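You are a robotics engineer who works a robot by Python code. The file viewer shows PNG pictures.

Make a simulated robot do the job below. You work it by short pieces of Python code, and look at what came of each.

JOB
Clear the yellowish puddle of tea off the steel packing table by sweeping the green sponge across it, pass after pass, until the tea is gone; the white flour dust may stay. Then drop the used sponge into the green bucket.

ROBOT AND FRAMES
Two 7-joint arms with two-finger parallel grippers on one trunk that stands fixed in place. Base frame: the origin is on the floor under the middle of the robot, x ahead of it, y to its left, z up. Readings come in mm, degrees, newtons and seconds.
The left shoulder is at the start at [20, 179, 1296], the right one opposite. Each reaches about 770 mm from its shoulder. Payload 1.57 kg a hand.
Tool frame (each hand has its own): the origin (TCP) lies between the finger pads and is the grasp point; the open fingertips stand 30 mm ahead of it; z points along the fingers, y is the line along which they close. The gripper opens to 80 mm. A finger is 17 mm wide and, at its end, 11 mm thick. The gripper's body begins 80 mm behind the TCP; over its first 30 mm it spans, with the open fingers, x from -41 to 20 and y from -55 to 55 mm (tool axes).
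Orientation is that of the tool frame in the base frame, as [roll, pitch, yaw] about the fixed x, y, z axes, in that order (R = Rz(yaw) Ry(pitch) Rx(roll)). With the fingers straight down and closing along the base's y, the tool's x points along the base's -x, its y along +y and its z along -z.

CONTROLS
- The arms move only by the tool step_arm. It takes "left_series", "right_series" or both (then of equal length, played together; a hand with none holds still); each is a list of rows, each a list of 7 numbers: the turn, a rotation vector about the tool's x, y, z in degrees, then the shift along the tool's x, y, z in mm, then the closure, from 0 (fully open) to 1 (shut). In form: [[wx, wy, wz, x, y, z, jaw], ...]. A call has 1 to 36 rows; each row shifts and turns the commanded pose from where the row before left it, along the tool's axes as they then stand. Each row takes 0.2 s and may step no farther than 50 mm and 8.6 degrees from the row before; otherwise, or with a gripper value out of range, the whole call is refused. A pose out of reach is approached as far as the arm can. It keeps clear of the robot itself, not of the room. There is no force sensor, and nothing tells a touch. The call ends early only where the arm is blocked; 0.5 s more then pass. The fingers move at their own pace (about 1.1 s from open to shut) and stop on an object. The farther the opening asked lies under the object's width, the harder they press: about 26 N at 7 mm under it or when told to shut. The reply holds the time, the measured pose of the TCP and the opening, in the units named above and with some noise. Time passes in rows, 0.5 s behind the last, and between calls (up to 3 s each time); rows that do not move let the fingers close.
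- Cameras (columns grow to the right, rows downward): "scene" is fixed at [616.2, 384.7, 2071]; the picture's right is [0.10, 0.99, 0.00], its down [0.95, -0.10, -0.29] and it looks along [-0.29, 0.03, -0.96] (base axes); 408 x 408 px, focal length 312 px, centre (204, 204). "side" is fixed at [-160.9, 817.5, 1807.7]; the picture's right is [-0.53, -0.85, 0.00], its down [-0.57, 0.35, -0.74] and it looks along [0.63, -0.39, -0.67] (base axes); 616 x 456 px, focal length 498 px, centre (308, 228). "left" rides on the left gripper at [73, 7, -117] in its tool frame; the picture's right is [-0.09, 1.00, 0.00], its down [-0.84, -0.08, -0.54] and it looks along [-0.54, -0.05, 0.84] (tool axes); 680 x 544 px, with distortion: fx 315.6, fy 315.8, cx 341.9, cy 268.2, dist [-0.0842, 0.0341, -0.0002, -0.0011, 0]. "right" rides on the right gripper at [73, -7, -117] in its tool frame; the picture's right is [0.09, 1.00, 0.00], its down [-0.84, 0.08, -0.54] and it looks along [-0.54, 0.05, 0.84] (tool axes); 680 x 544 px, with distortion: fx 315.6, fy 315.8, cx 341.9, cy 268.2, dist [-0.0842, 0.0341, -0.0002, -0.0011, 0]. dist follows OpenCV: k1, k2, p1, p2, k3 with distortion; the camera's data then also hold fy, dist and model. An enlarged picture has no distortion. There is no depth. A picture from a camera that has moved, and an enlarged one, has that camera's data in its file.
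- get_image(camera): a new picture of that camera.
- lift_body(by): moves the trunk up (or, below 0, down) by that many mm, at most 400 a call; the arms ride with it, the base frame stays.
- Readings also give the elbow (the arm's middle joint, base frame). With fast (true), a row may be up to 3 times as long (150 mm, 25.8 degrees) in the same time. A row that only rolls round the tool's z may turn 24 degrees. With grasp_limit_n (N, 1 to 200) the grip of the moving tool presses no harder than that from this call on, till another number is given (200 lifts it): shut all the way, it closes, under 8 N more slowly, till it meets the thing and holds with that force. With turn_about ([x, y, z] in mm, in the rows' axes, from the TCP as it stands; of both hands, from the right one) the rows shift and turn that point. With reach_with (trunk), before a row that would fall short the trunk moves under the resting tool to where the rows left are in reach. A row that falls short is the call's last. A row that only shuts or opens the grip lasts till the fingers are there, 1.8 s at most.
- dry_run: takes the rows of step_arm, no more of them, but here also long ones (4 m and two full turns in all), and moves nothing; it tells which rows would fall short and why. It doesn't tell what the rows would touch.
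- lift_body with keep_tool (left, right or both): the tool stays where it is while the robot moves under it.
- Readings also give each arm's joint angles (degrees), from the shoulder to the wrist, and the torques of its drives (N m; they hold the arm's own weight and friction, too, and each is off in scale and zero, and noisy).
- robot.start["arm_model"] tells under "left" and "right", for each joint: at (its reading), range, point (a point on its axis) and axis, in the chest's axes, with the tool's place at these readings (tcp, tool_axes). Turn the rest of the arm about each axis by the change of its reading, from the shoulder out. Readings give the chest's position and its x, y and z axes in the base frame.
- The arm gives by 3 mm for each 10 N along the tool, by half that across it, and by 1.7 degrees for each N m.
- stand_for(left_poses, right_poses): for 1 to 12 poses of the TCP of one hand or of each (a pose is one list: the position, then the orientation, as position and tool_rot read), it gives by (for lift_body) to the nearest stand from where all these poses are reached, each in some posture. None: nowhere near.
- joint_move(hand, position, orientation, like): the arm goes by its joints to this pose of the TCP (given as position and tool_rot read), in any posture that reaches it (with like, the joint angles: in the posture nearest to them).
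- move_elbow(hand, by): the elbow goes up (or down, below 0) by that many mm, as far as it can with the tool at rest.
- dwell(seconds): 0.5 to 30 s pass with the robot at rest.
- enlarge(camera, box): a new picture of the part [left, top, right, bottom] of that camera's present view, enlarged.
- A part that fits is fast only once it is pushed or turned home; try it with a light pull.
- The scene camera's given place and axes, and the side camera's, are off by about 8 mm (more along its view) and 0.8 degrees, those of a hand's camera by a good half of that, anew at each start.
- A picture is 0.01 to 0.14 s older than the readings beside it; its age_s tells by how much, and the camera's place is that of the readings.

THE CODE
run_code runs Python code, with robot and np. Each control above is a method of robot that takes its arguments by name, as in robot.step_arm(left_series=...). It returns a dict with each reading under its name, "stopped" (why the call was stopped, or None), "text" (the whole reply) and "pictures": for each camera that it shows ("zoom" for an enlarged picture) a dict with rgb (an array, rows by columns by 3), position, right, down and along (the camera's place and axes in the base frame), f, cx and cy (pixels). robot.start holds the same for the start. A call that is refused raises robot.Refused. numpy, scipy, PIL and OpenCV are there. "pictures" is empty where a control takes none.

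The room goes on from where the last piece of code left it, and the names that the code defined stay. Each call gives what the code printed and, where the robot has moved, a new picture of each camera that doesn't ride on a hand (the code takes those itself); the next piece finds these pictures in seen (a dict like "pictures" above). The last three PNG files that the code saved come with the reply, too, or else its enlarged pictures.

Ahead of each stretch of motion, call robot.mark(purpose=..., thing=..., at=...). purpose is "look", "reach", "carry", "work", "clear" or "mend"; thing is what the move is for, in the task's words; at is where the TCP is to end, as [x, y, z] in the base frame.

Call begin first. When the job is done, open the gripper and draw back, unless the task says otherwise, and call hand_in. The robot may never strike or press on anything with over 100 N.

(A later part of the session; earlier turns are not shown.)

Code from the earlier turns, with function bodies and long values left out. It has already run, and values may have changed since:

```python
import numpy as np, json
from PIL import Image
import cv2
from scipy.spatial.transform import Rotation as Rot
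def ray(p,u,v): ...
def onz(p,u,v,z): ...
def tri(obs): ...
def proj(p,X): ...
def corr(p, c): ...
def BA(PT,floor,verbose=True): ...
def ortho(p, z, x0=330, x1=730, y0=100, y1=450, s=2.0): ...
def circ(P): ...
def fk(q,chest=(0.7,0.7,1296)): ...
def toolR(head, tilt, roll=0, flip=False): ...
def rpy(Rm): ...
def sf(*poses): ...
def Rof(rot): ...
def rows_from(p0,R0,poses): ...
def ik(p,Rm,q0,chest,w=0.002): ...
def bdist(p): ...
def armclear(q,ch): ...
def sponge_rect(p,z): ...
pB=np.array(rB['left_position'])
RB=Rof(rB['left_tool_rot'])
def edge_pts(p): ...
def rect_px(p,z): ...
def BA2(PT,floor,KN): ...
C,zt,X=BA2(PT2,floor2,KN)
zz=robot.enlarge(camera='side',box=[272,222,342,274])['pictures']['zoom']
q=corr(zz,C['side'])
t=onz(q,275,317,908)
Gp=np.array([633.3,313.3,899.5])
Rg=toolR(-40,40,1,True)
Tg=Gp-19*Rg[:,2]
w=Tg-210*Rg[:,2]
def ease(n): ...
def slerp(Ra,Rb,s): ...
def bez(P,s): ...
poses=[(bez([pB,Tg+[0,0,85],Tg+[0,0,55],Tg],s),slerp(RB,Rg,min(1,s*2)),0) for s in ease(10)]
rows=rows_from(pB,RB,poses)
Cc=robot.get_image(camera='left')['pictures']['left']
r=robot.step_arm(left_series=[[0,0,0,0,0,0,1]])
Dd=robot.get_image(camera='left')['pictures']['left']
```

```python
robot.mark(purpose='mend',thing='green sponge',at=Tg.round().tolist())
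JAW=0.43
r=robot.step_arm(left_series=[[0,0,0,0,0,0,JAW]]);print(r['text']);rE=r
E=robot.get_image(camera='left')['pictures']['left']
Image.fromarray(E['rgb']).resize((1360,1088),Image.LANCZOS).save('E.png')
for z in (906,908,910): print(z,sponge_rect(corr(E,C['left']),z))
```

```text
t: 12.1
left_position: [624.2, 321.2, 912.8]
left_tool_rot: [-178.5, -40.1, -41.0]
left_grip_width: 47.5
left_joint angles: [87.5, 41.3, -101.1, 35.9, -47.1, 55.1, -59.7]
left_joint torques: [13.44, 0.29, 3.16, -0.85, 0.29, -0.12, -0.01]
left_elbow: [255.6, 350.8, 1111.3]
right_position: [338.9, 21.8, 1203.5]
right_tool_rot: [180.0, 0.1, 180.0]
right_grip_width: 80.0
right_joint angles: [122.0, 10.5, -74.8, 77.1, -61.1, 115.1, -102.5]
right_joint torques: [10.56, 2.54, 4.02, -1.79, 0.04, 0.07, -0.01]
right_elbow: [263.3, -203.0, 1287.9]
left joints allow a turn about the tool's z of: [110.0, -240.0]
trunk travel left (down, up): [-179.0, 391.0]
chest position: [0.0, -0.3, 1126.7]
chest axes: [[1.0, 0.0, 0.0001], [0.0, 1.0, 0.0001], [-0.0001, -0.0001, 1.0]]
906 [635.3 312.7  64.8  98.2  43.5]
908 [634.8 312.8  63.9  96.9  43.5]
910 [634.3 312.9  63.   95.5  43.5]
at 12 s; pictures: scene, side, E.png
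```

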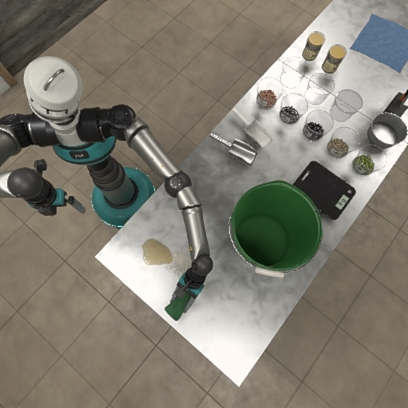

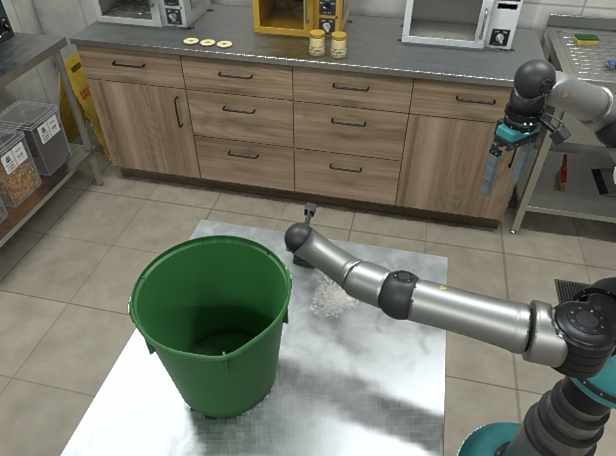

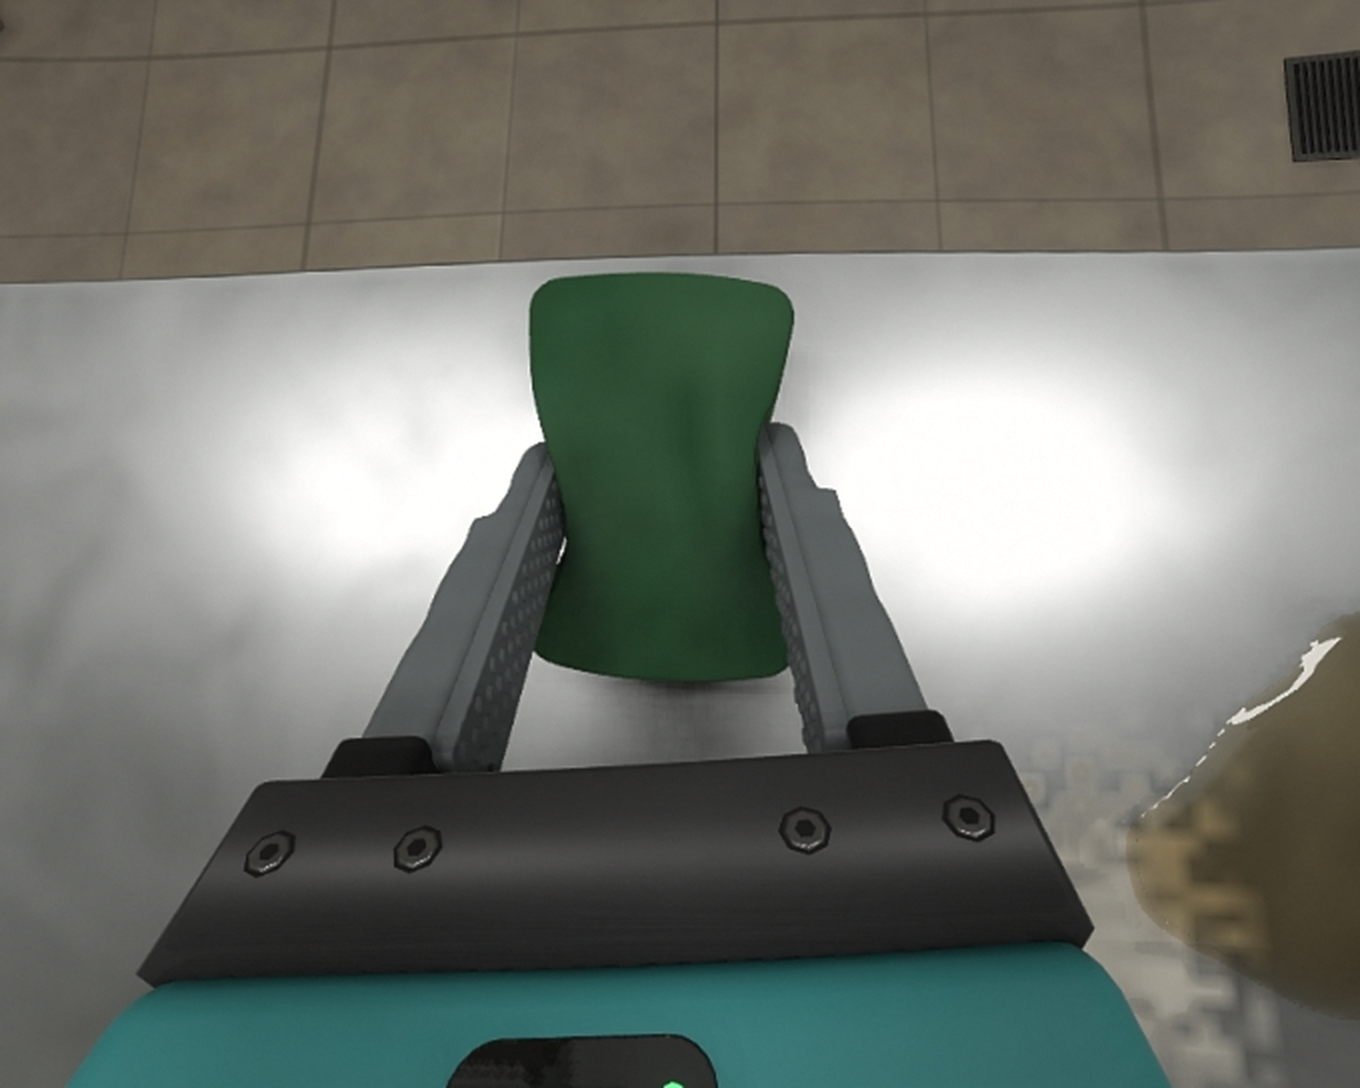

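```python
cmd_p=np.array([624.3,321.3,912.6]);cmd_R=Rof([-178.55,-40.0,-41.05])
OFF=np.array([635,312.8])-cmd_p[:2]   # sponge centre minus TCP
Z0=912.6
ea=np.array([1,1])/2**.5;eb=np.array([-1,1])/2**.5
def AB(a,b,dz): return np.r_[a*ea+b*eb-OFF,Z0+dz]
Rw=cmd_R.copy()
st=AB(378,-160,-2.5)
carry=[(bez([cmd_p,cmd_p+[-5,-3,70],st+[0,0,75],st+[0,0,4]],s),Rw,JAW) for s in ease(13)]+[(st+[0,0,1],Rw,JAW),(st,Rw,JAW)]
for p in carry: print(p[0])
def line(p,q,n,R=None): return [(p+(q-p)*s,Rw if R is None else R,JAW) for s in 0.5*ease(n)+0.5*np.arange(1,n+1)/n]
pass1=line(st,AB(530,-160,-2.5),10)
print(robot.dry_run(left_series=rows_from(cmd_p,cmd_R,carry+pass1))['text'])
q=np.array(rE['left_joint angles'])
for p in carry[::3]+pass1[::3]:
    q,e=ik(p[0],p[1],q,np.array([0,0,1126.7]));print(q.round(),round(e,1),fk(q,np.array([0,0,1126.7]))[2][3].round(),armclear(q,np.array([0,0,1126.7])))
```

```text
[623.8 321.  916.1]
[620.5 318.9 925.2]
[610.1 312.5 937.3]
[589.2 299.5 949.6]
[557.2 279.5 959.6]
[516.8 254.4 965.4]
[473.5 227.4 965.7]
[433.5 202.4 960.6]
[402.2 182.9 951. ]
[382.2 170.4 938.9]
[372.6 164.5 926.8]
[369.9 162.8 917.6]
[369.7 162.6 914.1]
[369.7 162.6 911.1]
[369.7 162.6 910.1]
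every row is in reach
[  88.   41. -101.   36.  -47.   55.  -59.] 0.0 [ 256.  351. 1113.] 114
[  97.   53. -106.   63.  -56.   49.  -43.] 0.0 [ 216.  396. 1142.] 113
[ 105.   72. -108.  109.  -84.   45.   -5.] 0.0 [ 135.  447. 1148.] 171
[ 101.   79. -109.  135. -109.   45.   22.] 0.0 [ 104.  459. 1134.] 222
[  97.   78. -111.  137. -118.   43.   28.] 0.0 [ 105.  459. 1128.] 225
[  97.   79. -111.  135. -117.   42.   26.] 0.0 [ 105.  459. 1127.] 224
[  98.   79. -111.  125. -104.   39.   11.] 0.0 [ 104.  459. 1128.] 210
[  97.   77. -109.  112.  -90.   38.   -7.] 0.0 [ 114.  456. 1129.] 178
[  95.   74. -107.  102.  -80.   39.  -19.] 0.0 [ 126.  452. 1128.] 151
at 12 s; pictures: scene, side
```

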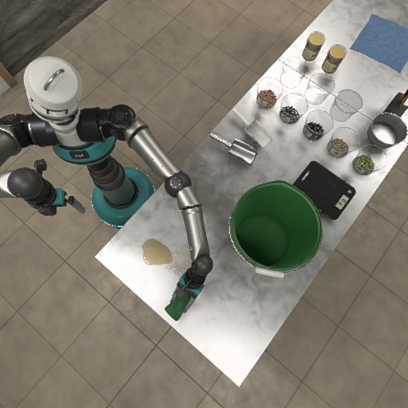

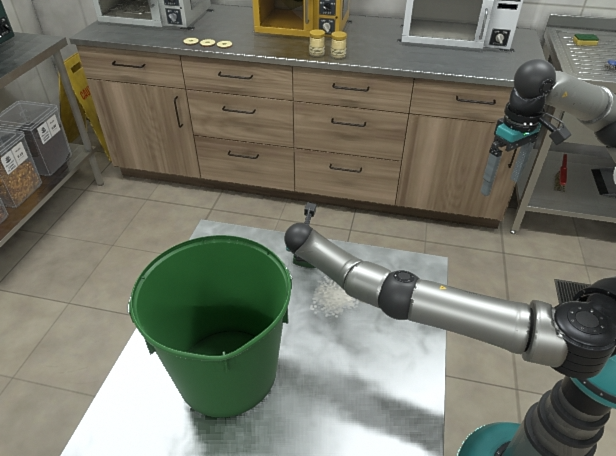

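```python
def go(poses,**kw):
    global cmd_p,cmd_R,last
    rows=rows_from(cmd_p,cmd_R,poses)
    r=robot.step_arm(left_series=rows,**kw);last=r
    cmd_p=np.array(poses[-1][0],float);cmd_R=poses[-1][1]
    print('stopped',r['stopped'],'cmd',cmd_p,'got',r['left_position'],r['left_tool_rot'],'w',r['left_grip_width'],'\n q',r['left_joint angles'],'tq',r['left_joint torques'],'elbow',r['left_elbow'],'chest',r['chest position'])
    return r
def snap(name):
    p=robot.get_image(camera='left')['pictures']['left']
    Image.fromarray(p['rgb']).resize((1360,1088),Image.LANCZOS).save(name+'.png');return p
carry=[(bez([cmd_p,cmd_p+[-5,-3,70],st+[0,0,75],st+[0,0,4]],s),Rw,JAW) for s in ease(15)]+[(st+[0,0,1],Rw,JAW),(st,Rw,JAW)]
robot.mark(purpose='carry',thing='green sponge',at=st.round().tolist())
go(carry);F=snap('F')
for z in (904,906,908): print(z,sponge_rect(corr(F,C['left']),z))
```

```text
stopped None cmd [369.7 162.6 910.1] got [369.8, 162.4, 913.9] [-178.8, -40.5, -40.8] w 47.6 
 q [108.6, 77.3, -123.2, 137.0, -119.1, 40.2, 30.8] tq [5.42, -2.26, 3.3, 0.76, 0.07, -0.09, 0.1] elbow [104.6, 458.1, 1138.3] chest [-0.3, -0.0, 1124.2]
904 [382.3 154.9  65.6  99.1  45.7]
906 [381.8 155.1  64.7  97.7  45.7]
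908 [381.3 155.2  63.9  96.4  45.7]
at 16 s; pictures: scene, side, F.png
```

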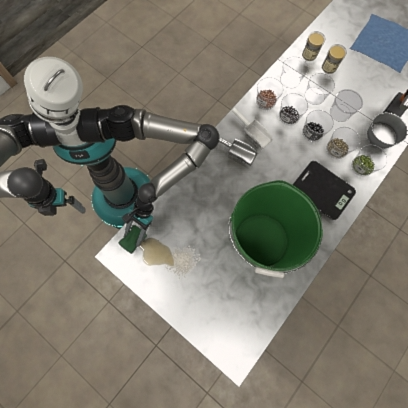

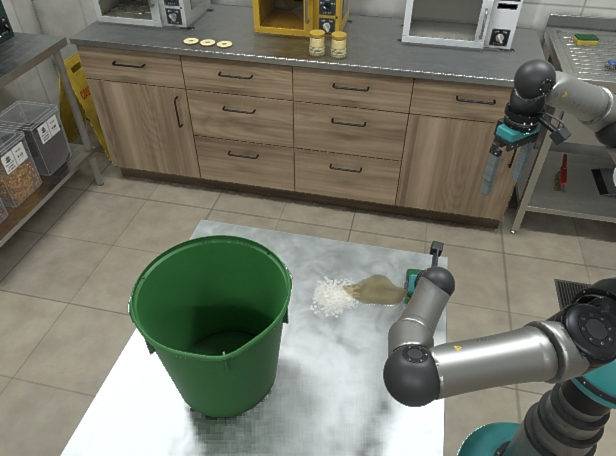

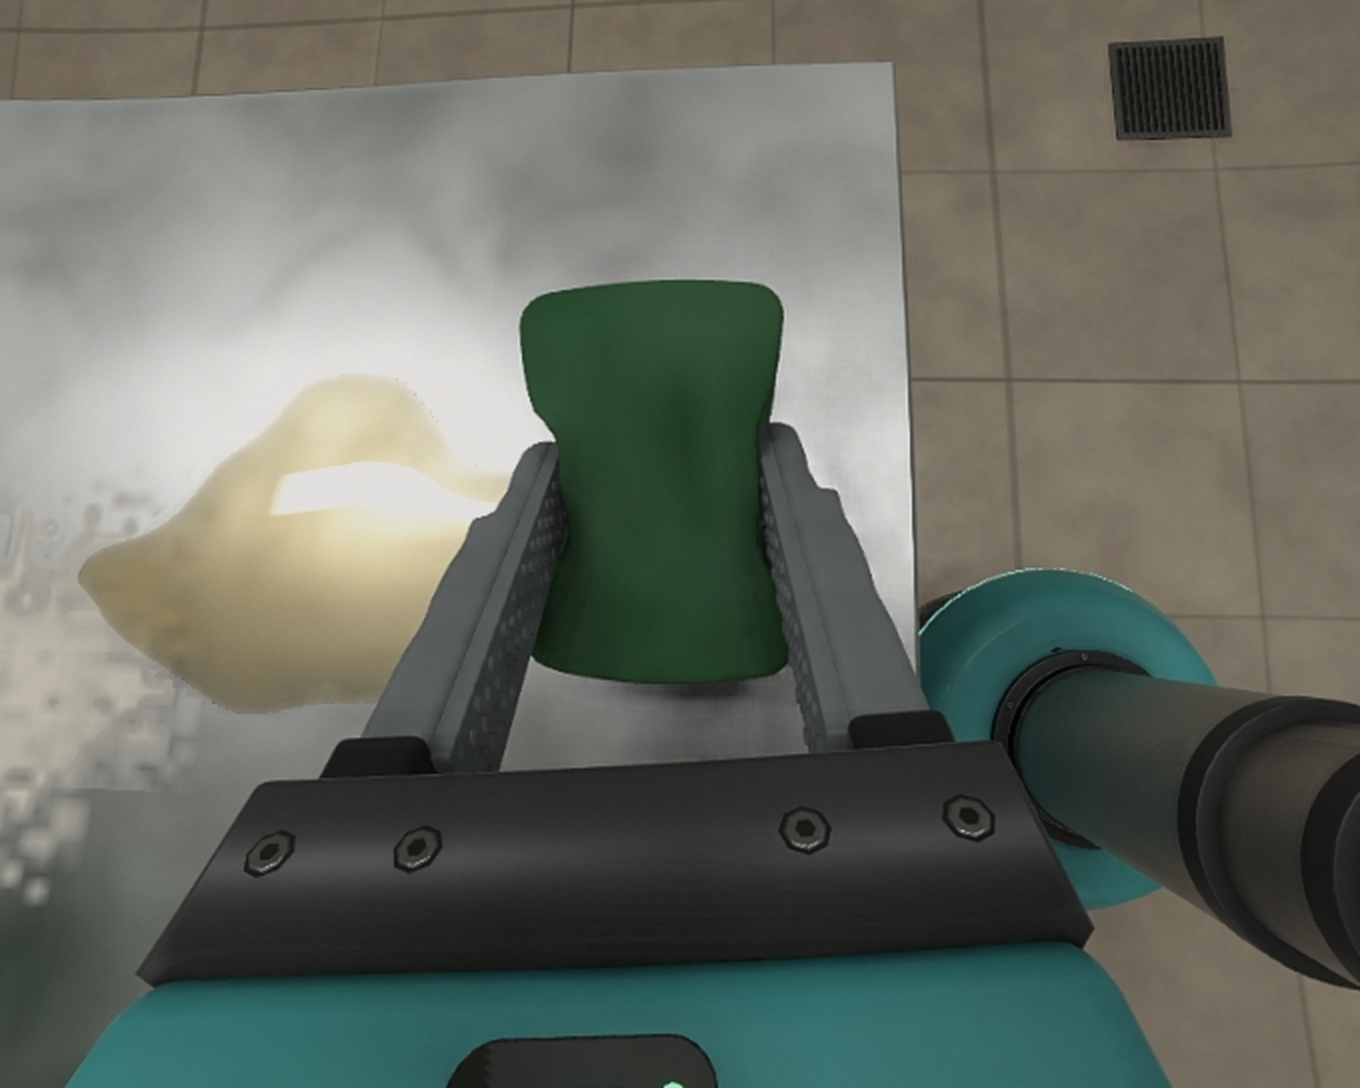

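```python
DZ=-2.5
e1=AB(528,-160,DZ);e2=AB(528,-130,DZ);e3=AB(385,-130,DZ)
robot.mark(purpose='work',thing='yellowish puddle of tea',at=e3.round().tolist())
go(line(cmd_p,e1,11)+line(e1,e2,3)+line(e2,e3,11));Gi=snap('G')
zs=robot.enlarge(camera='side',box=[290,235,440,346])['pictures']['zoom'];Image.fromarray(zs['rgb']).save('zs.png')
zc=robot.enlarge(camera='scene',box=[115,210,215,310])['pictures']['zoom'];Image.fromarray(zc['rgb']).resize((816,816),Image.LANCZOS).save('zc.png')
```

```text
stopped None cmd [353.5 188.8 910.1] got [354.7, 189.5, 912.4] [-178.6, -40.3, -40.7] w 47.7 
 q [103.6, 86.0, -117.4, 138.5, -113.9, 41.6, 20.2] tq [4.02, -1.63, 3.28, 1.8, 0.31, -0.17, 0.12] elbow [64.9, 469.8, 1120.8] chest [-0.0, 0.1, 1124.2]
at 21 s; pictures: scene, side, G.png, zs.png, zc.png
```

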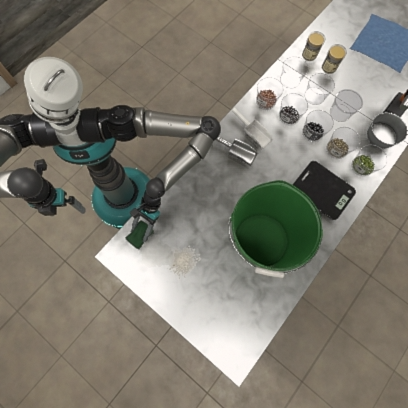

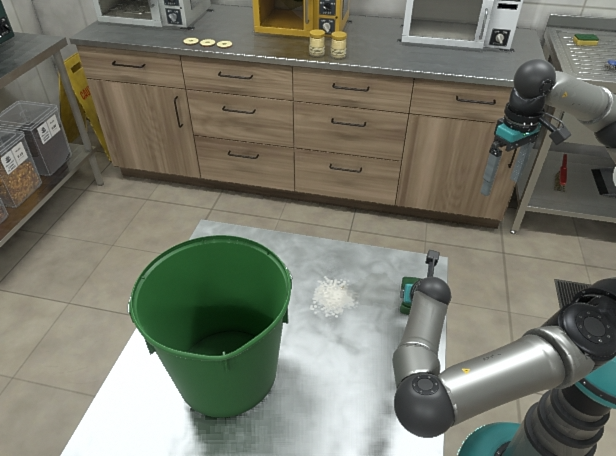

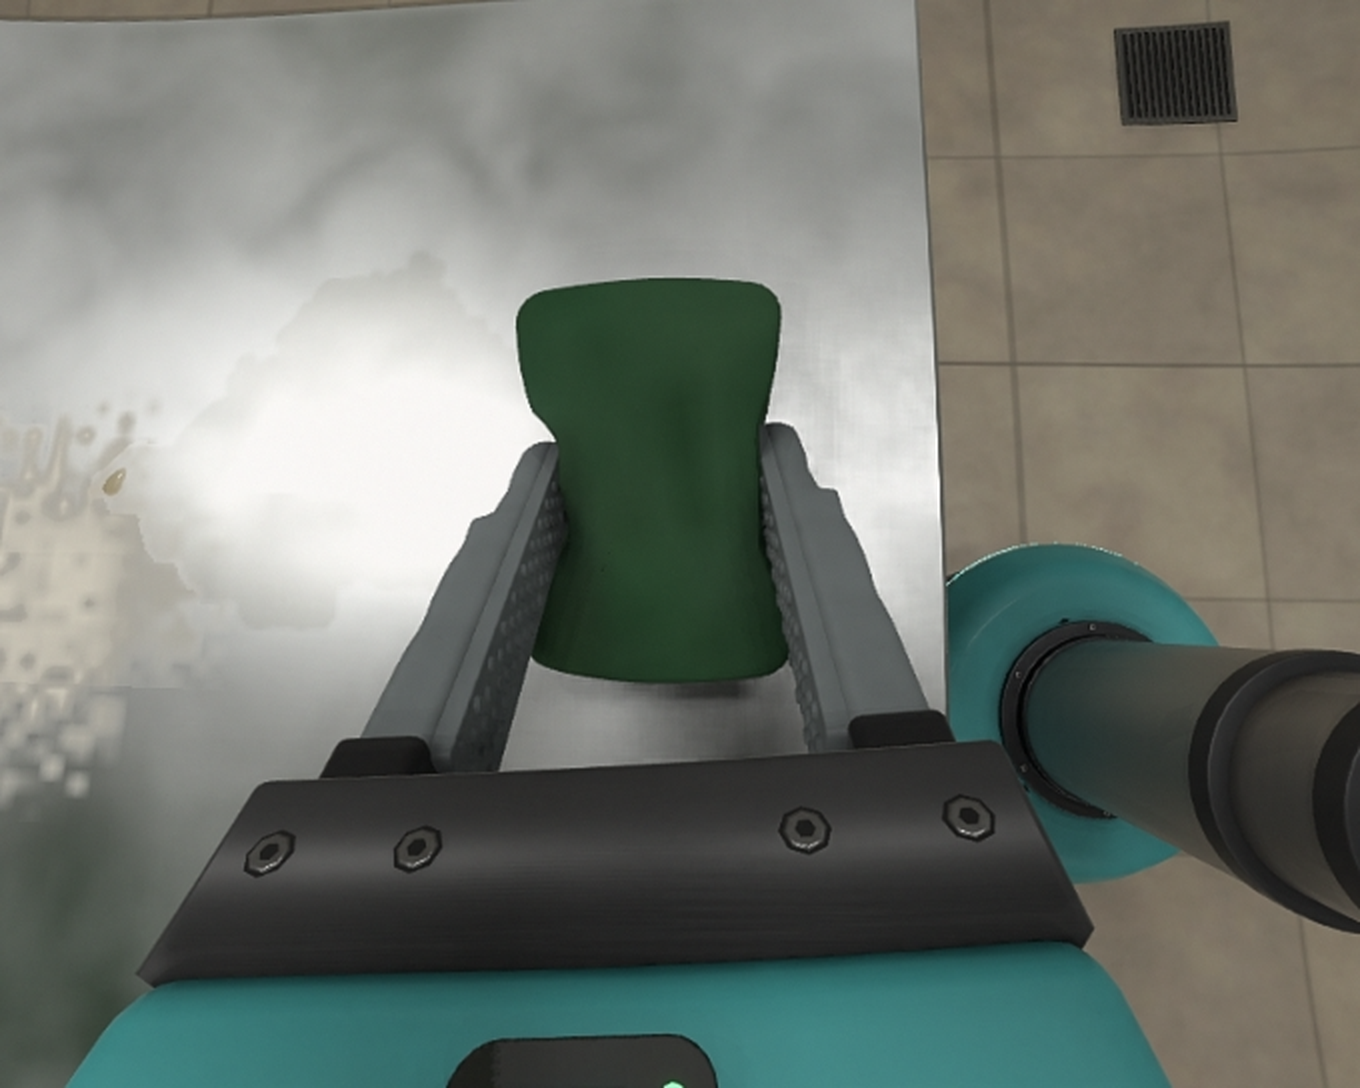

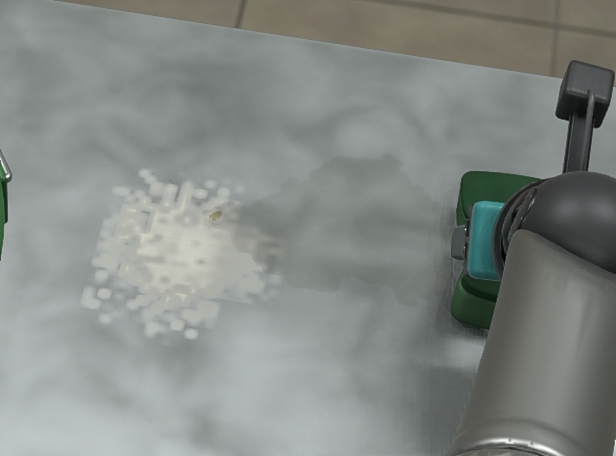

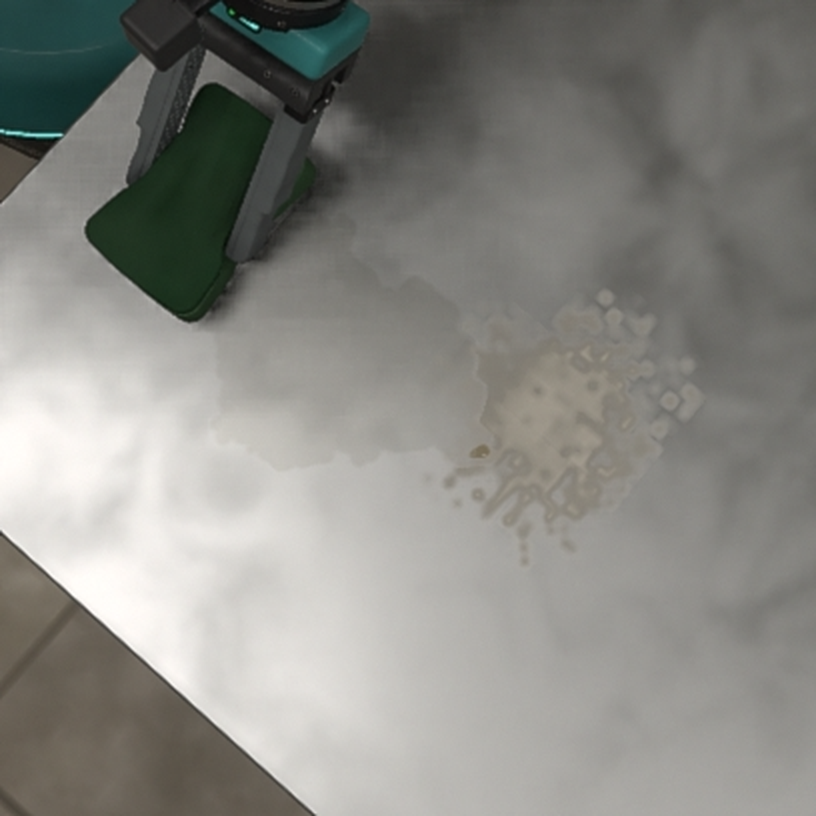

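```python
ZT=876.5
def ab(P): return np.round([P[:2]@ea,P[:2]@eb])
Gc=corr(Gi,C['left'])
print('drop',ab(onz(Gc,57,241,ZT)),ab(onz(corr(zc,C['scene']),240,226,ZT)),ab(onz(corr(zs,C['side']),215,216,ZT)))
print('film',[ab(onz(Gc,u/2,v/2,ZT)) for u,v in [(425,253),(330,280),(230,370),(110,520),(190,595),(290,628),(500,350)]])
def orthoAB(p,a0=320,a1=680,b0=-260,b1=-20,s=3):
    As=np.arange(a1,a0,-1/s);Bs=np.arange(b0,b1,1/s);BB,AA=np.meshgrid(Bs,As,indexing='ij')
    XY=AA[...,None]*ea+BB[...,None]*eb
    q=np.concatenate([XY,np.full(AA.shape+(1,),ZT)],-1)-np.array(p['position'])
    x=(q@p['right'])/(q@p['along']);y=(q@p['down'])/(q@p['along'])
    if p.get('dist') is not None:
        k1,k2,p1,p2,k3=p['dist'];r2=x*x+y*y;sc=1+k1*r2+k2*r2*r2
        x,y=x*sc+2*p1*x*y+p2*(r2+2*x*x),y*sc+p1*(r2+2*y*y)+2*p2*x*y
    u=p['cx']+p['f']*x-.5;v=p['cy']+p.get('fy',p['f'])*y-.5
    im=cv2.remap(np.ascontiguousarray(p['rgb']),u.astype('f4'),v.astype('f4'),cv2.INTER_LINEAR)
    for a in range(350,a1,50): cv2.putText(im,'|'+str(a),(int((a1-a)*s)-2,14),0,.5,(255,0,0))
    for b in range(-250,b1,50): cv2.putText(im,'- '+str(b),(0,int((b-b0)*s)+4),0,.5,(255,0,0))
    return im
Image.fromarray(np.vstack([orthoAB(corr(zs,C['side'])),orthoAB(corr(zc,C['scene']))])).save('o1.png')
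```

```text
drop [ 562. -134.] [ 561. -134.] [ 561. -133.]
film [array([ 463., -207.]), array([ 495., -199.]), array([ 526., -170.]), array([ 562., -122.]), array([531., -99.]), array([496., -90.]), array([ 437., -174.])]
at 21 s; pictures: o1.png
```

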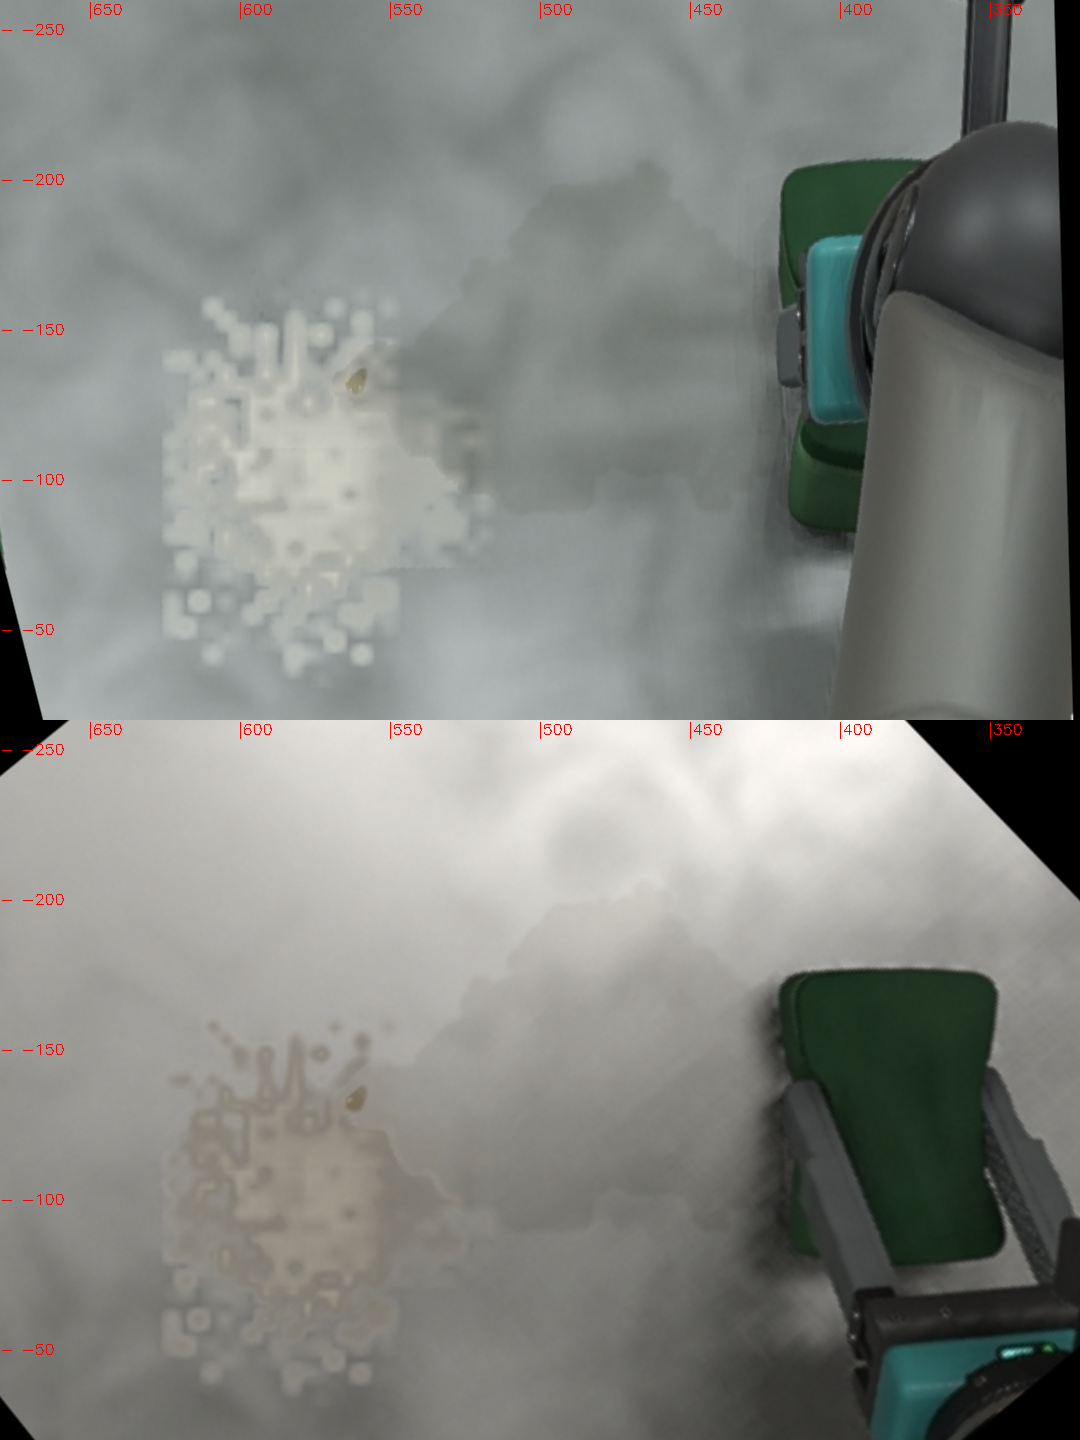

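```python
way=[AB(528,-128,DZ),AB(560,-138,DZ),AB(562,-166,DZ),AB(385,-166,DZ)]
poses=line(cmd_p,way[0],10)+[(bez([way[0],AB(572,-128,DZ),AB(572,-160,DZ),AB(556,-166,DZ)],s),Rw,JAW) for s in np.arange(1,7)/6]
poses+=line(poses[-1][0],way[3],12)
robot.mark(purpose='work',thing='yellowish puddle of tea',at=way[3].round().tolist())
go(poses);Hi=snap('H')
zs=robot.enlarge(camera='side',box=[290,235,440,346])['pictures']['zoom']
zc=robot.enlarge(camera='scene',box=[115,210,215,310])['pictures']['zoom']
Image.fromarray(np.vstack([orthoAB(corr(zs,C['side'])),orthoAB(corr(zc,C['scene']))])).save('o1.png')
```

```text
stopped None cmd [378.9 163.4 910.1] got [380.5, 163.2, 912.1] [-178.6, -40.3, -40.7] w 47.7 
 q [104.9, 76.2, -119.6, 134.6, -118.5, 39.8, 29.6] tq [5.05, -2.41, 3.45, 1.67, 0.32, -0.06, 0.11] elbow [117.2, 454.8, 1136.5] chest [-0.8, -0.7, 1126.0]
at 27 s; pictures: scene, side, H.png, o1.png
```

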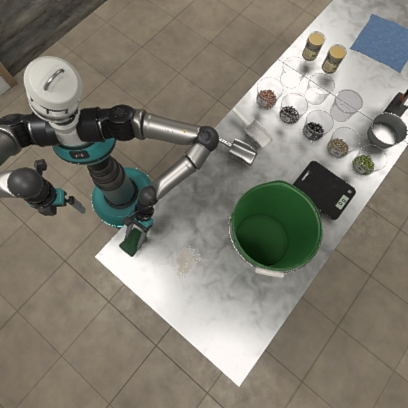

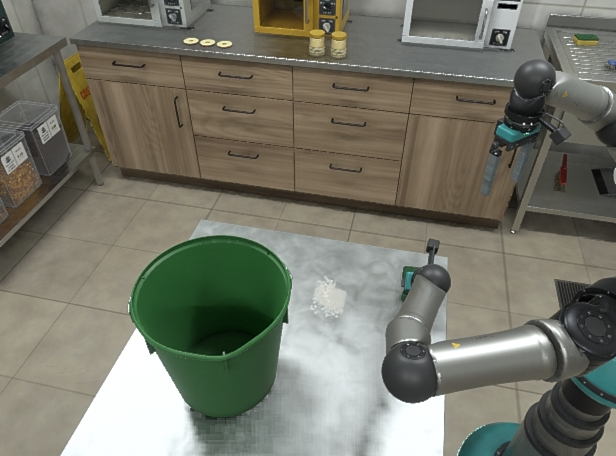

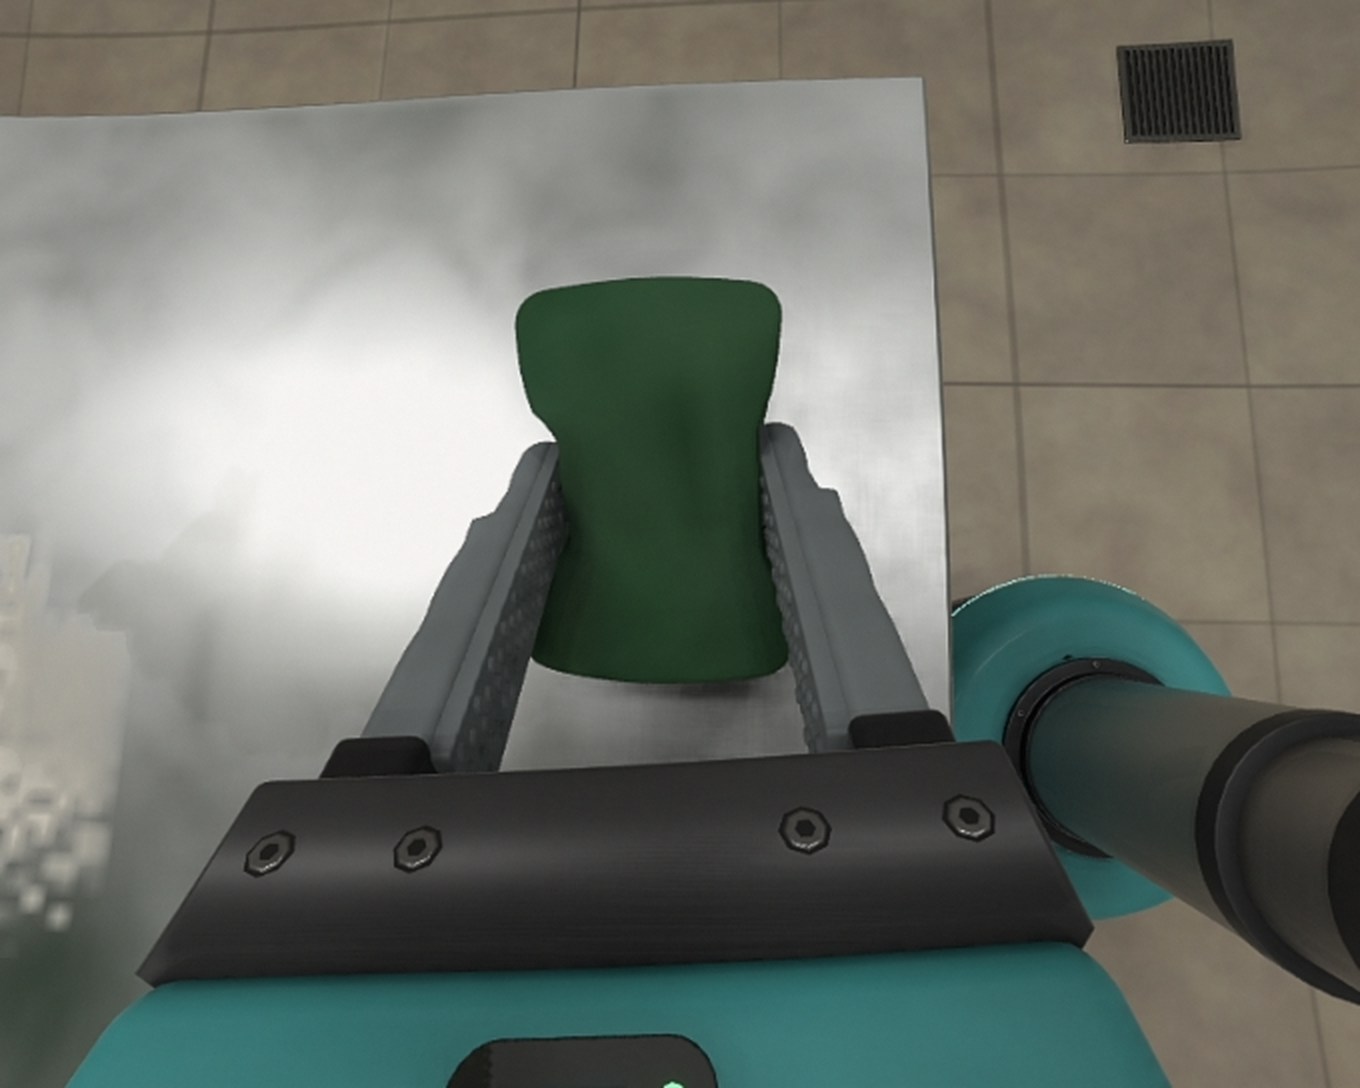

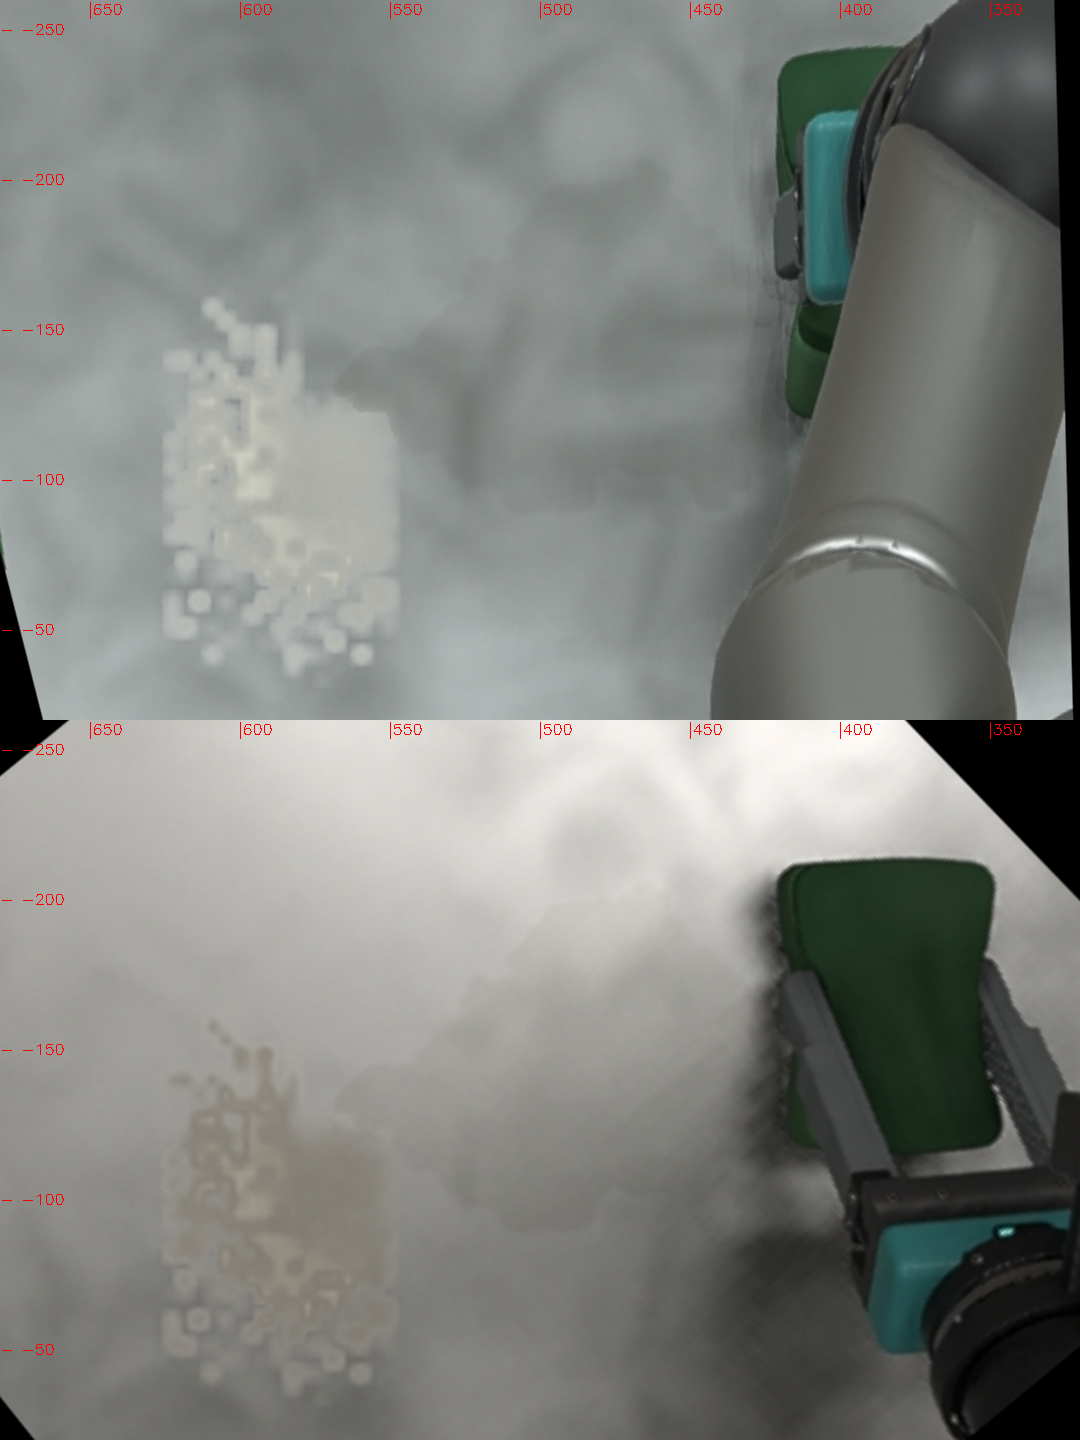

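```python
def enh(im):
    f=cv2.GaussianBlur(im.astype('f4'),(0,0),2)
    yel=(f[...,0]+f[...,1])/2-f[...,2];yel-=np.median(yel)
    g=f.mean(2);hp=g-cv2.GaussianBlur(g,(0,0),20)
    return np.hstack([np.clip(128+yel*12,0,255),np.clip(128+hp*14,0,255)]).astype('u1')
zh=robot.enlarge(camera='left',box=[10,160,300,392])['pictures']['zoom']
Image.fromarray(np.vstack([enh(orthoAB(corr(zs,C['side']),s=2)),enh(orthoAB(corr(zh,C['left']),s=2))])).save('o2.png')
Image.fromarray(zh['rgb']).save('zh.png')
```

```text
at 27 s; pictures: o2.png, zh.png
```

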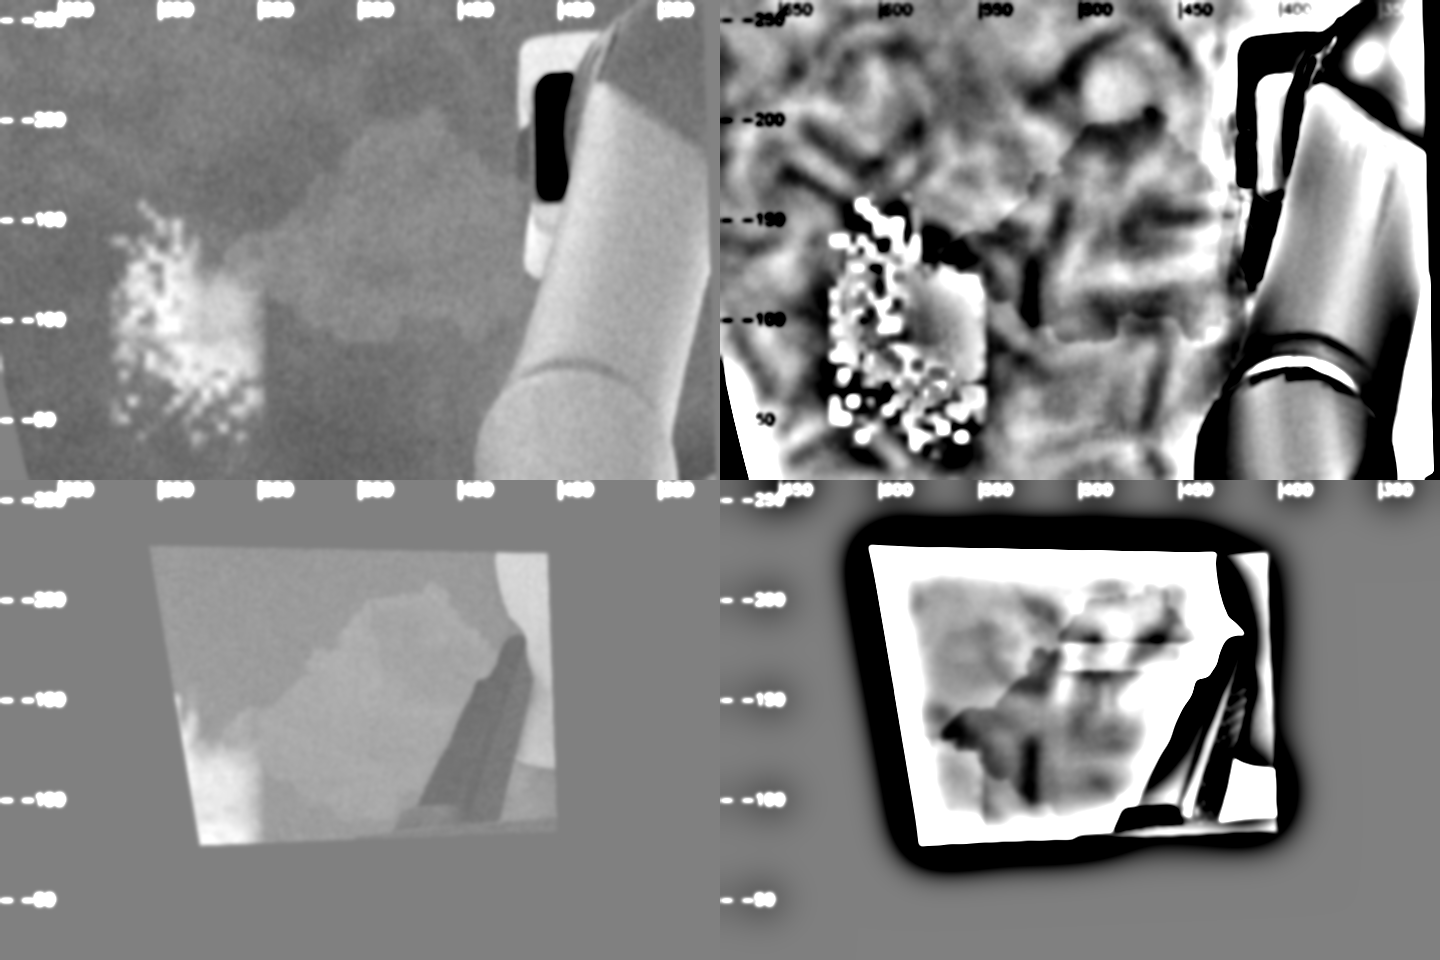

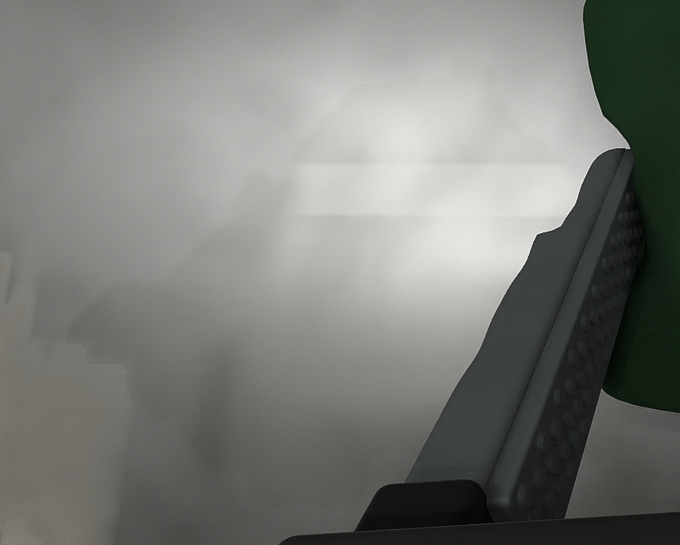

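```python
zs_prev,zc_prev=zs,zc
end=AB(560,-152,DZ)
poses=[(bez([cmd_p,AB(415,-146,DZ),AB(480,-146,DZ),end],s),Rw,JAW) for s in 0.5*ease(13)+0.5*np.arange(1,14)/13]
robot.mark(purpose='work',thing='yellowish puddle of tea',at=end.round().tolist())
go(poses);Ii=snap('I')
zs=robot.enlarge(camera='side',box=[290,235,440,346])['pictures']['zoom']
zc=robot.enlarge(camera='scene',box=[115,210,215,310])['pictures']['zoom']
zh=robot.enlarge(camera='left',box=[380,130,680,370])['pictures']['zoom']
Image.fromarray(np.vstack([orthoAB(corr(zh,C['left'])),orthoAB(corr(zc,C['scene']))])).save('o1.png')
Image.fromarray(np.vstack([enh(orthoAB(corr(zc_prev,C['scene']),s=2)),enh(orthoAB(corr(zc,C['scene']),s=2)),enh(orthoAB(corr(zh,C['left']),s=2))])).save('o2.png')
```

```text
stopped None cmd [492.8 297.  910.1] got [492.0, 296.1, 910.5] [-179.1, -40.3, -40.6] w 47.3 
 q [103.7, 71.9, -117.8, 94.2, -67.3, 37.7, -30.9] tq [8.17, -1.78, 4.55, -0.83, -0.22, -0.24, 0.11] elbow [135.2, 446.0, 1141.0] chest [0.2, -0.3, 1124.6]
at 30 s; pictures: scene, side, I.png, o1.png, o2.png
```

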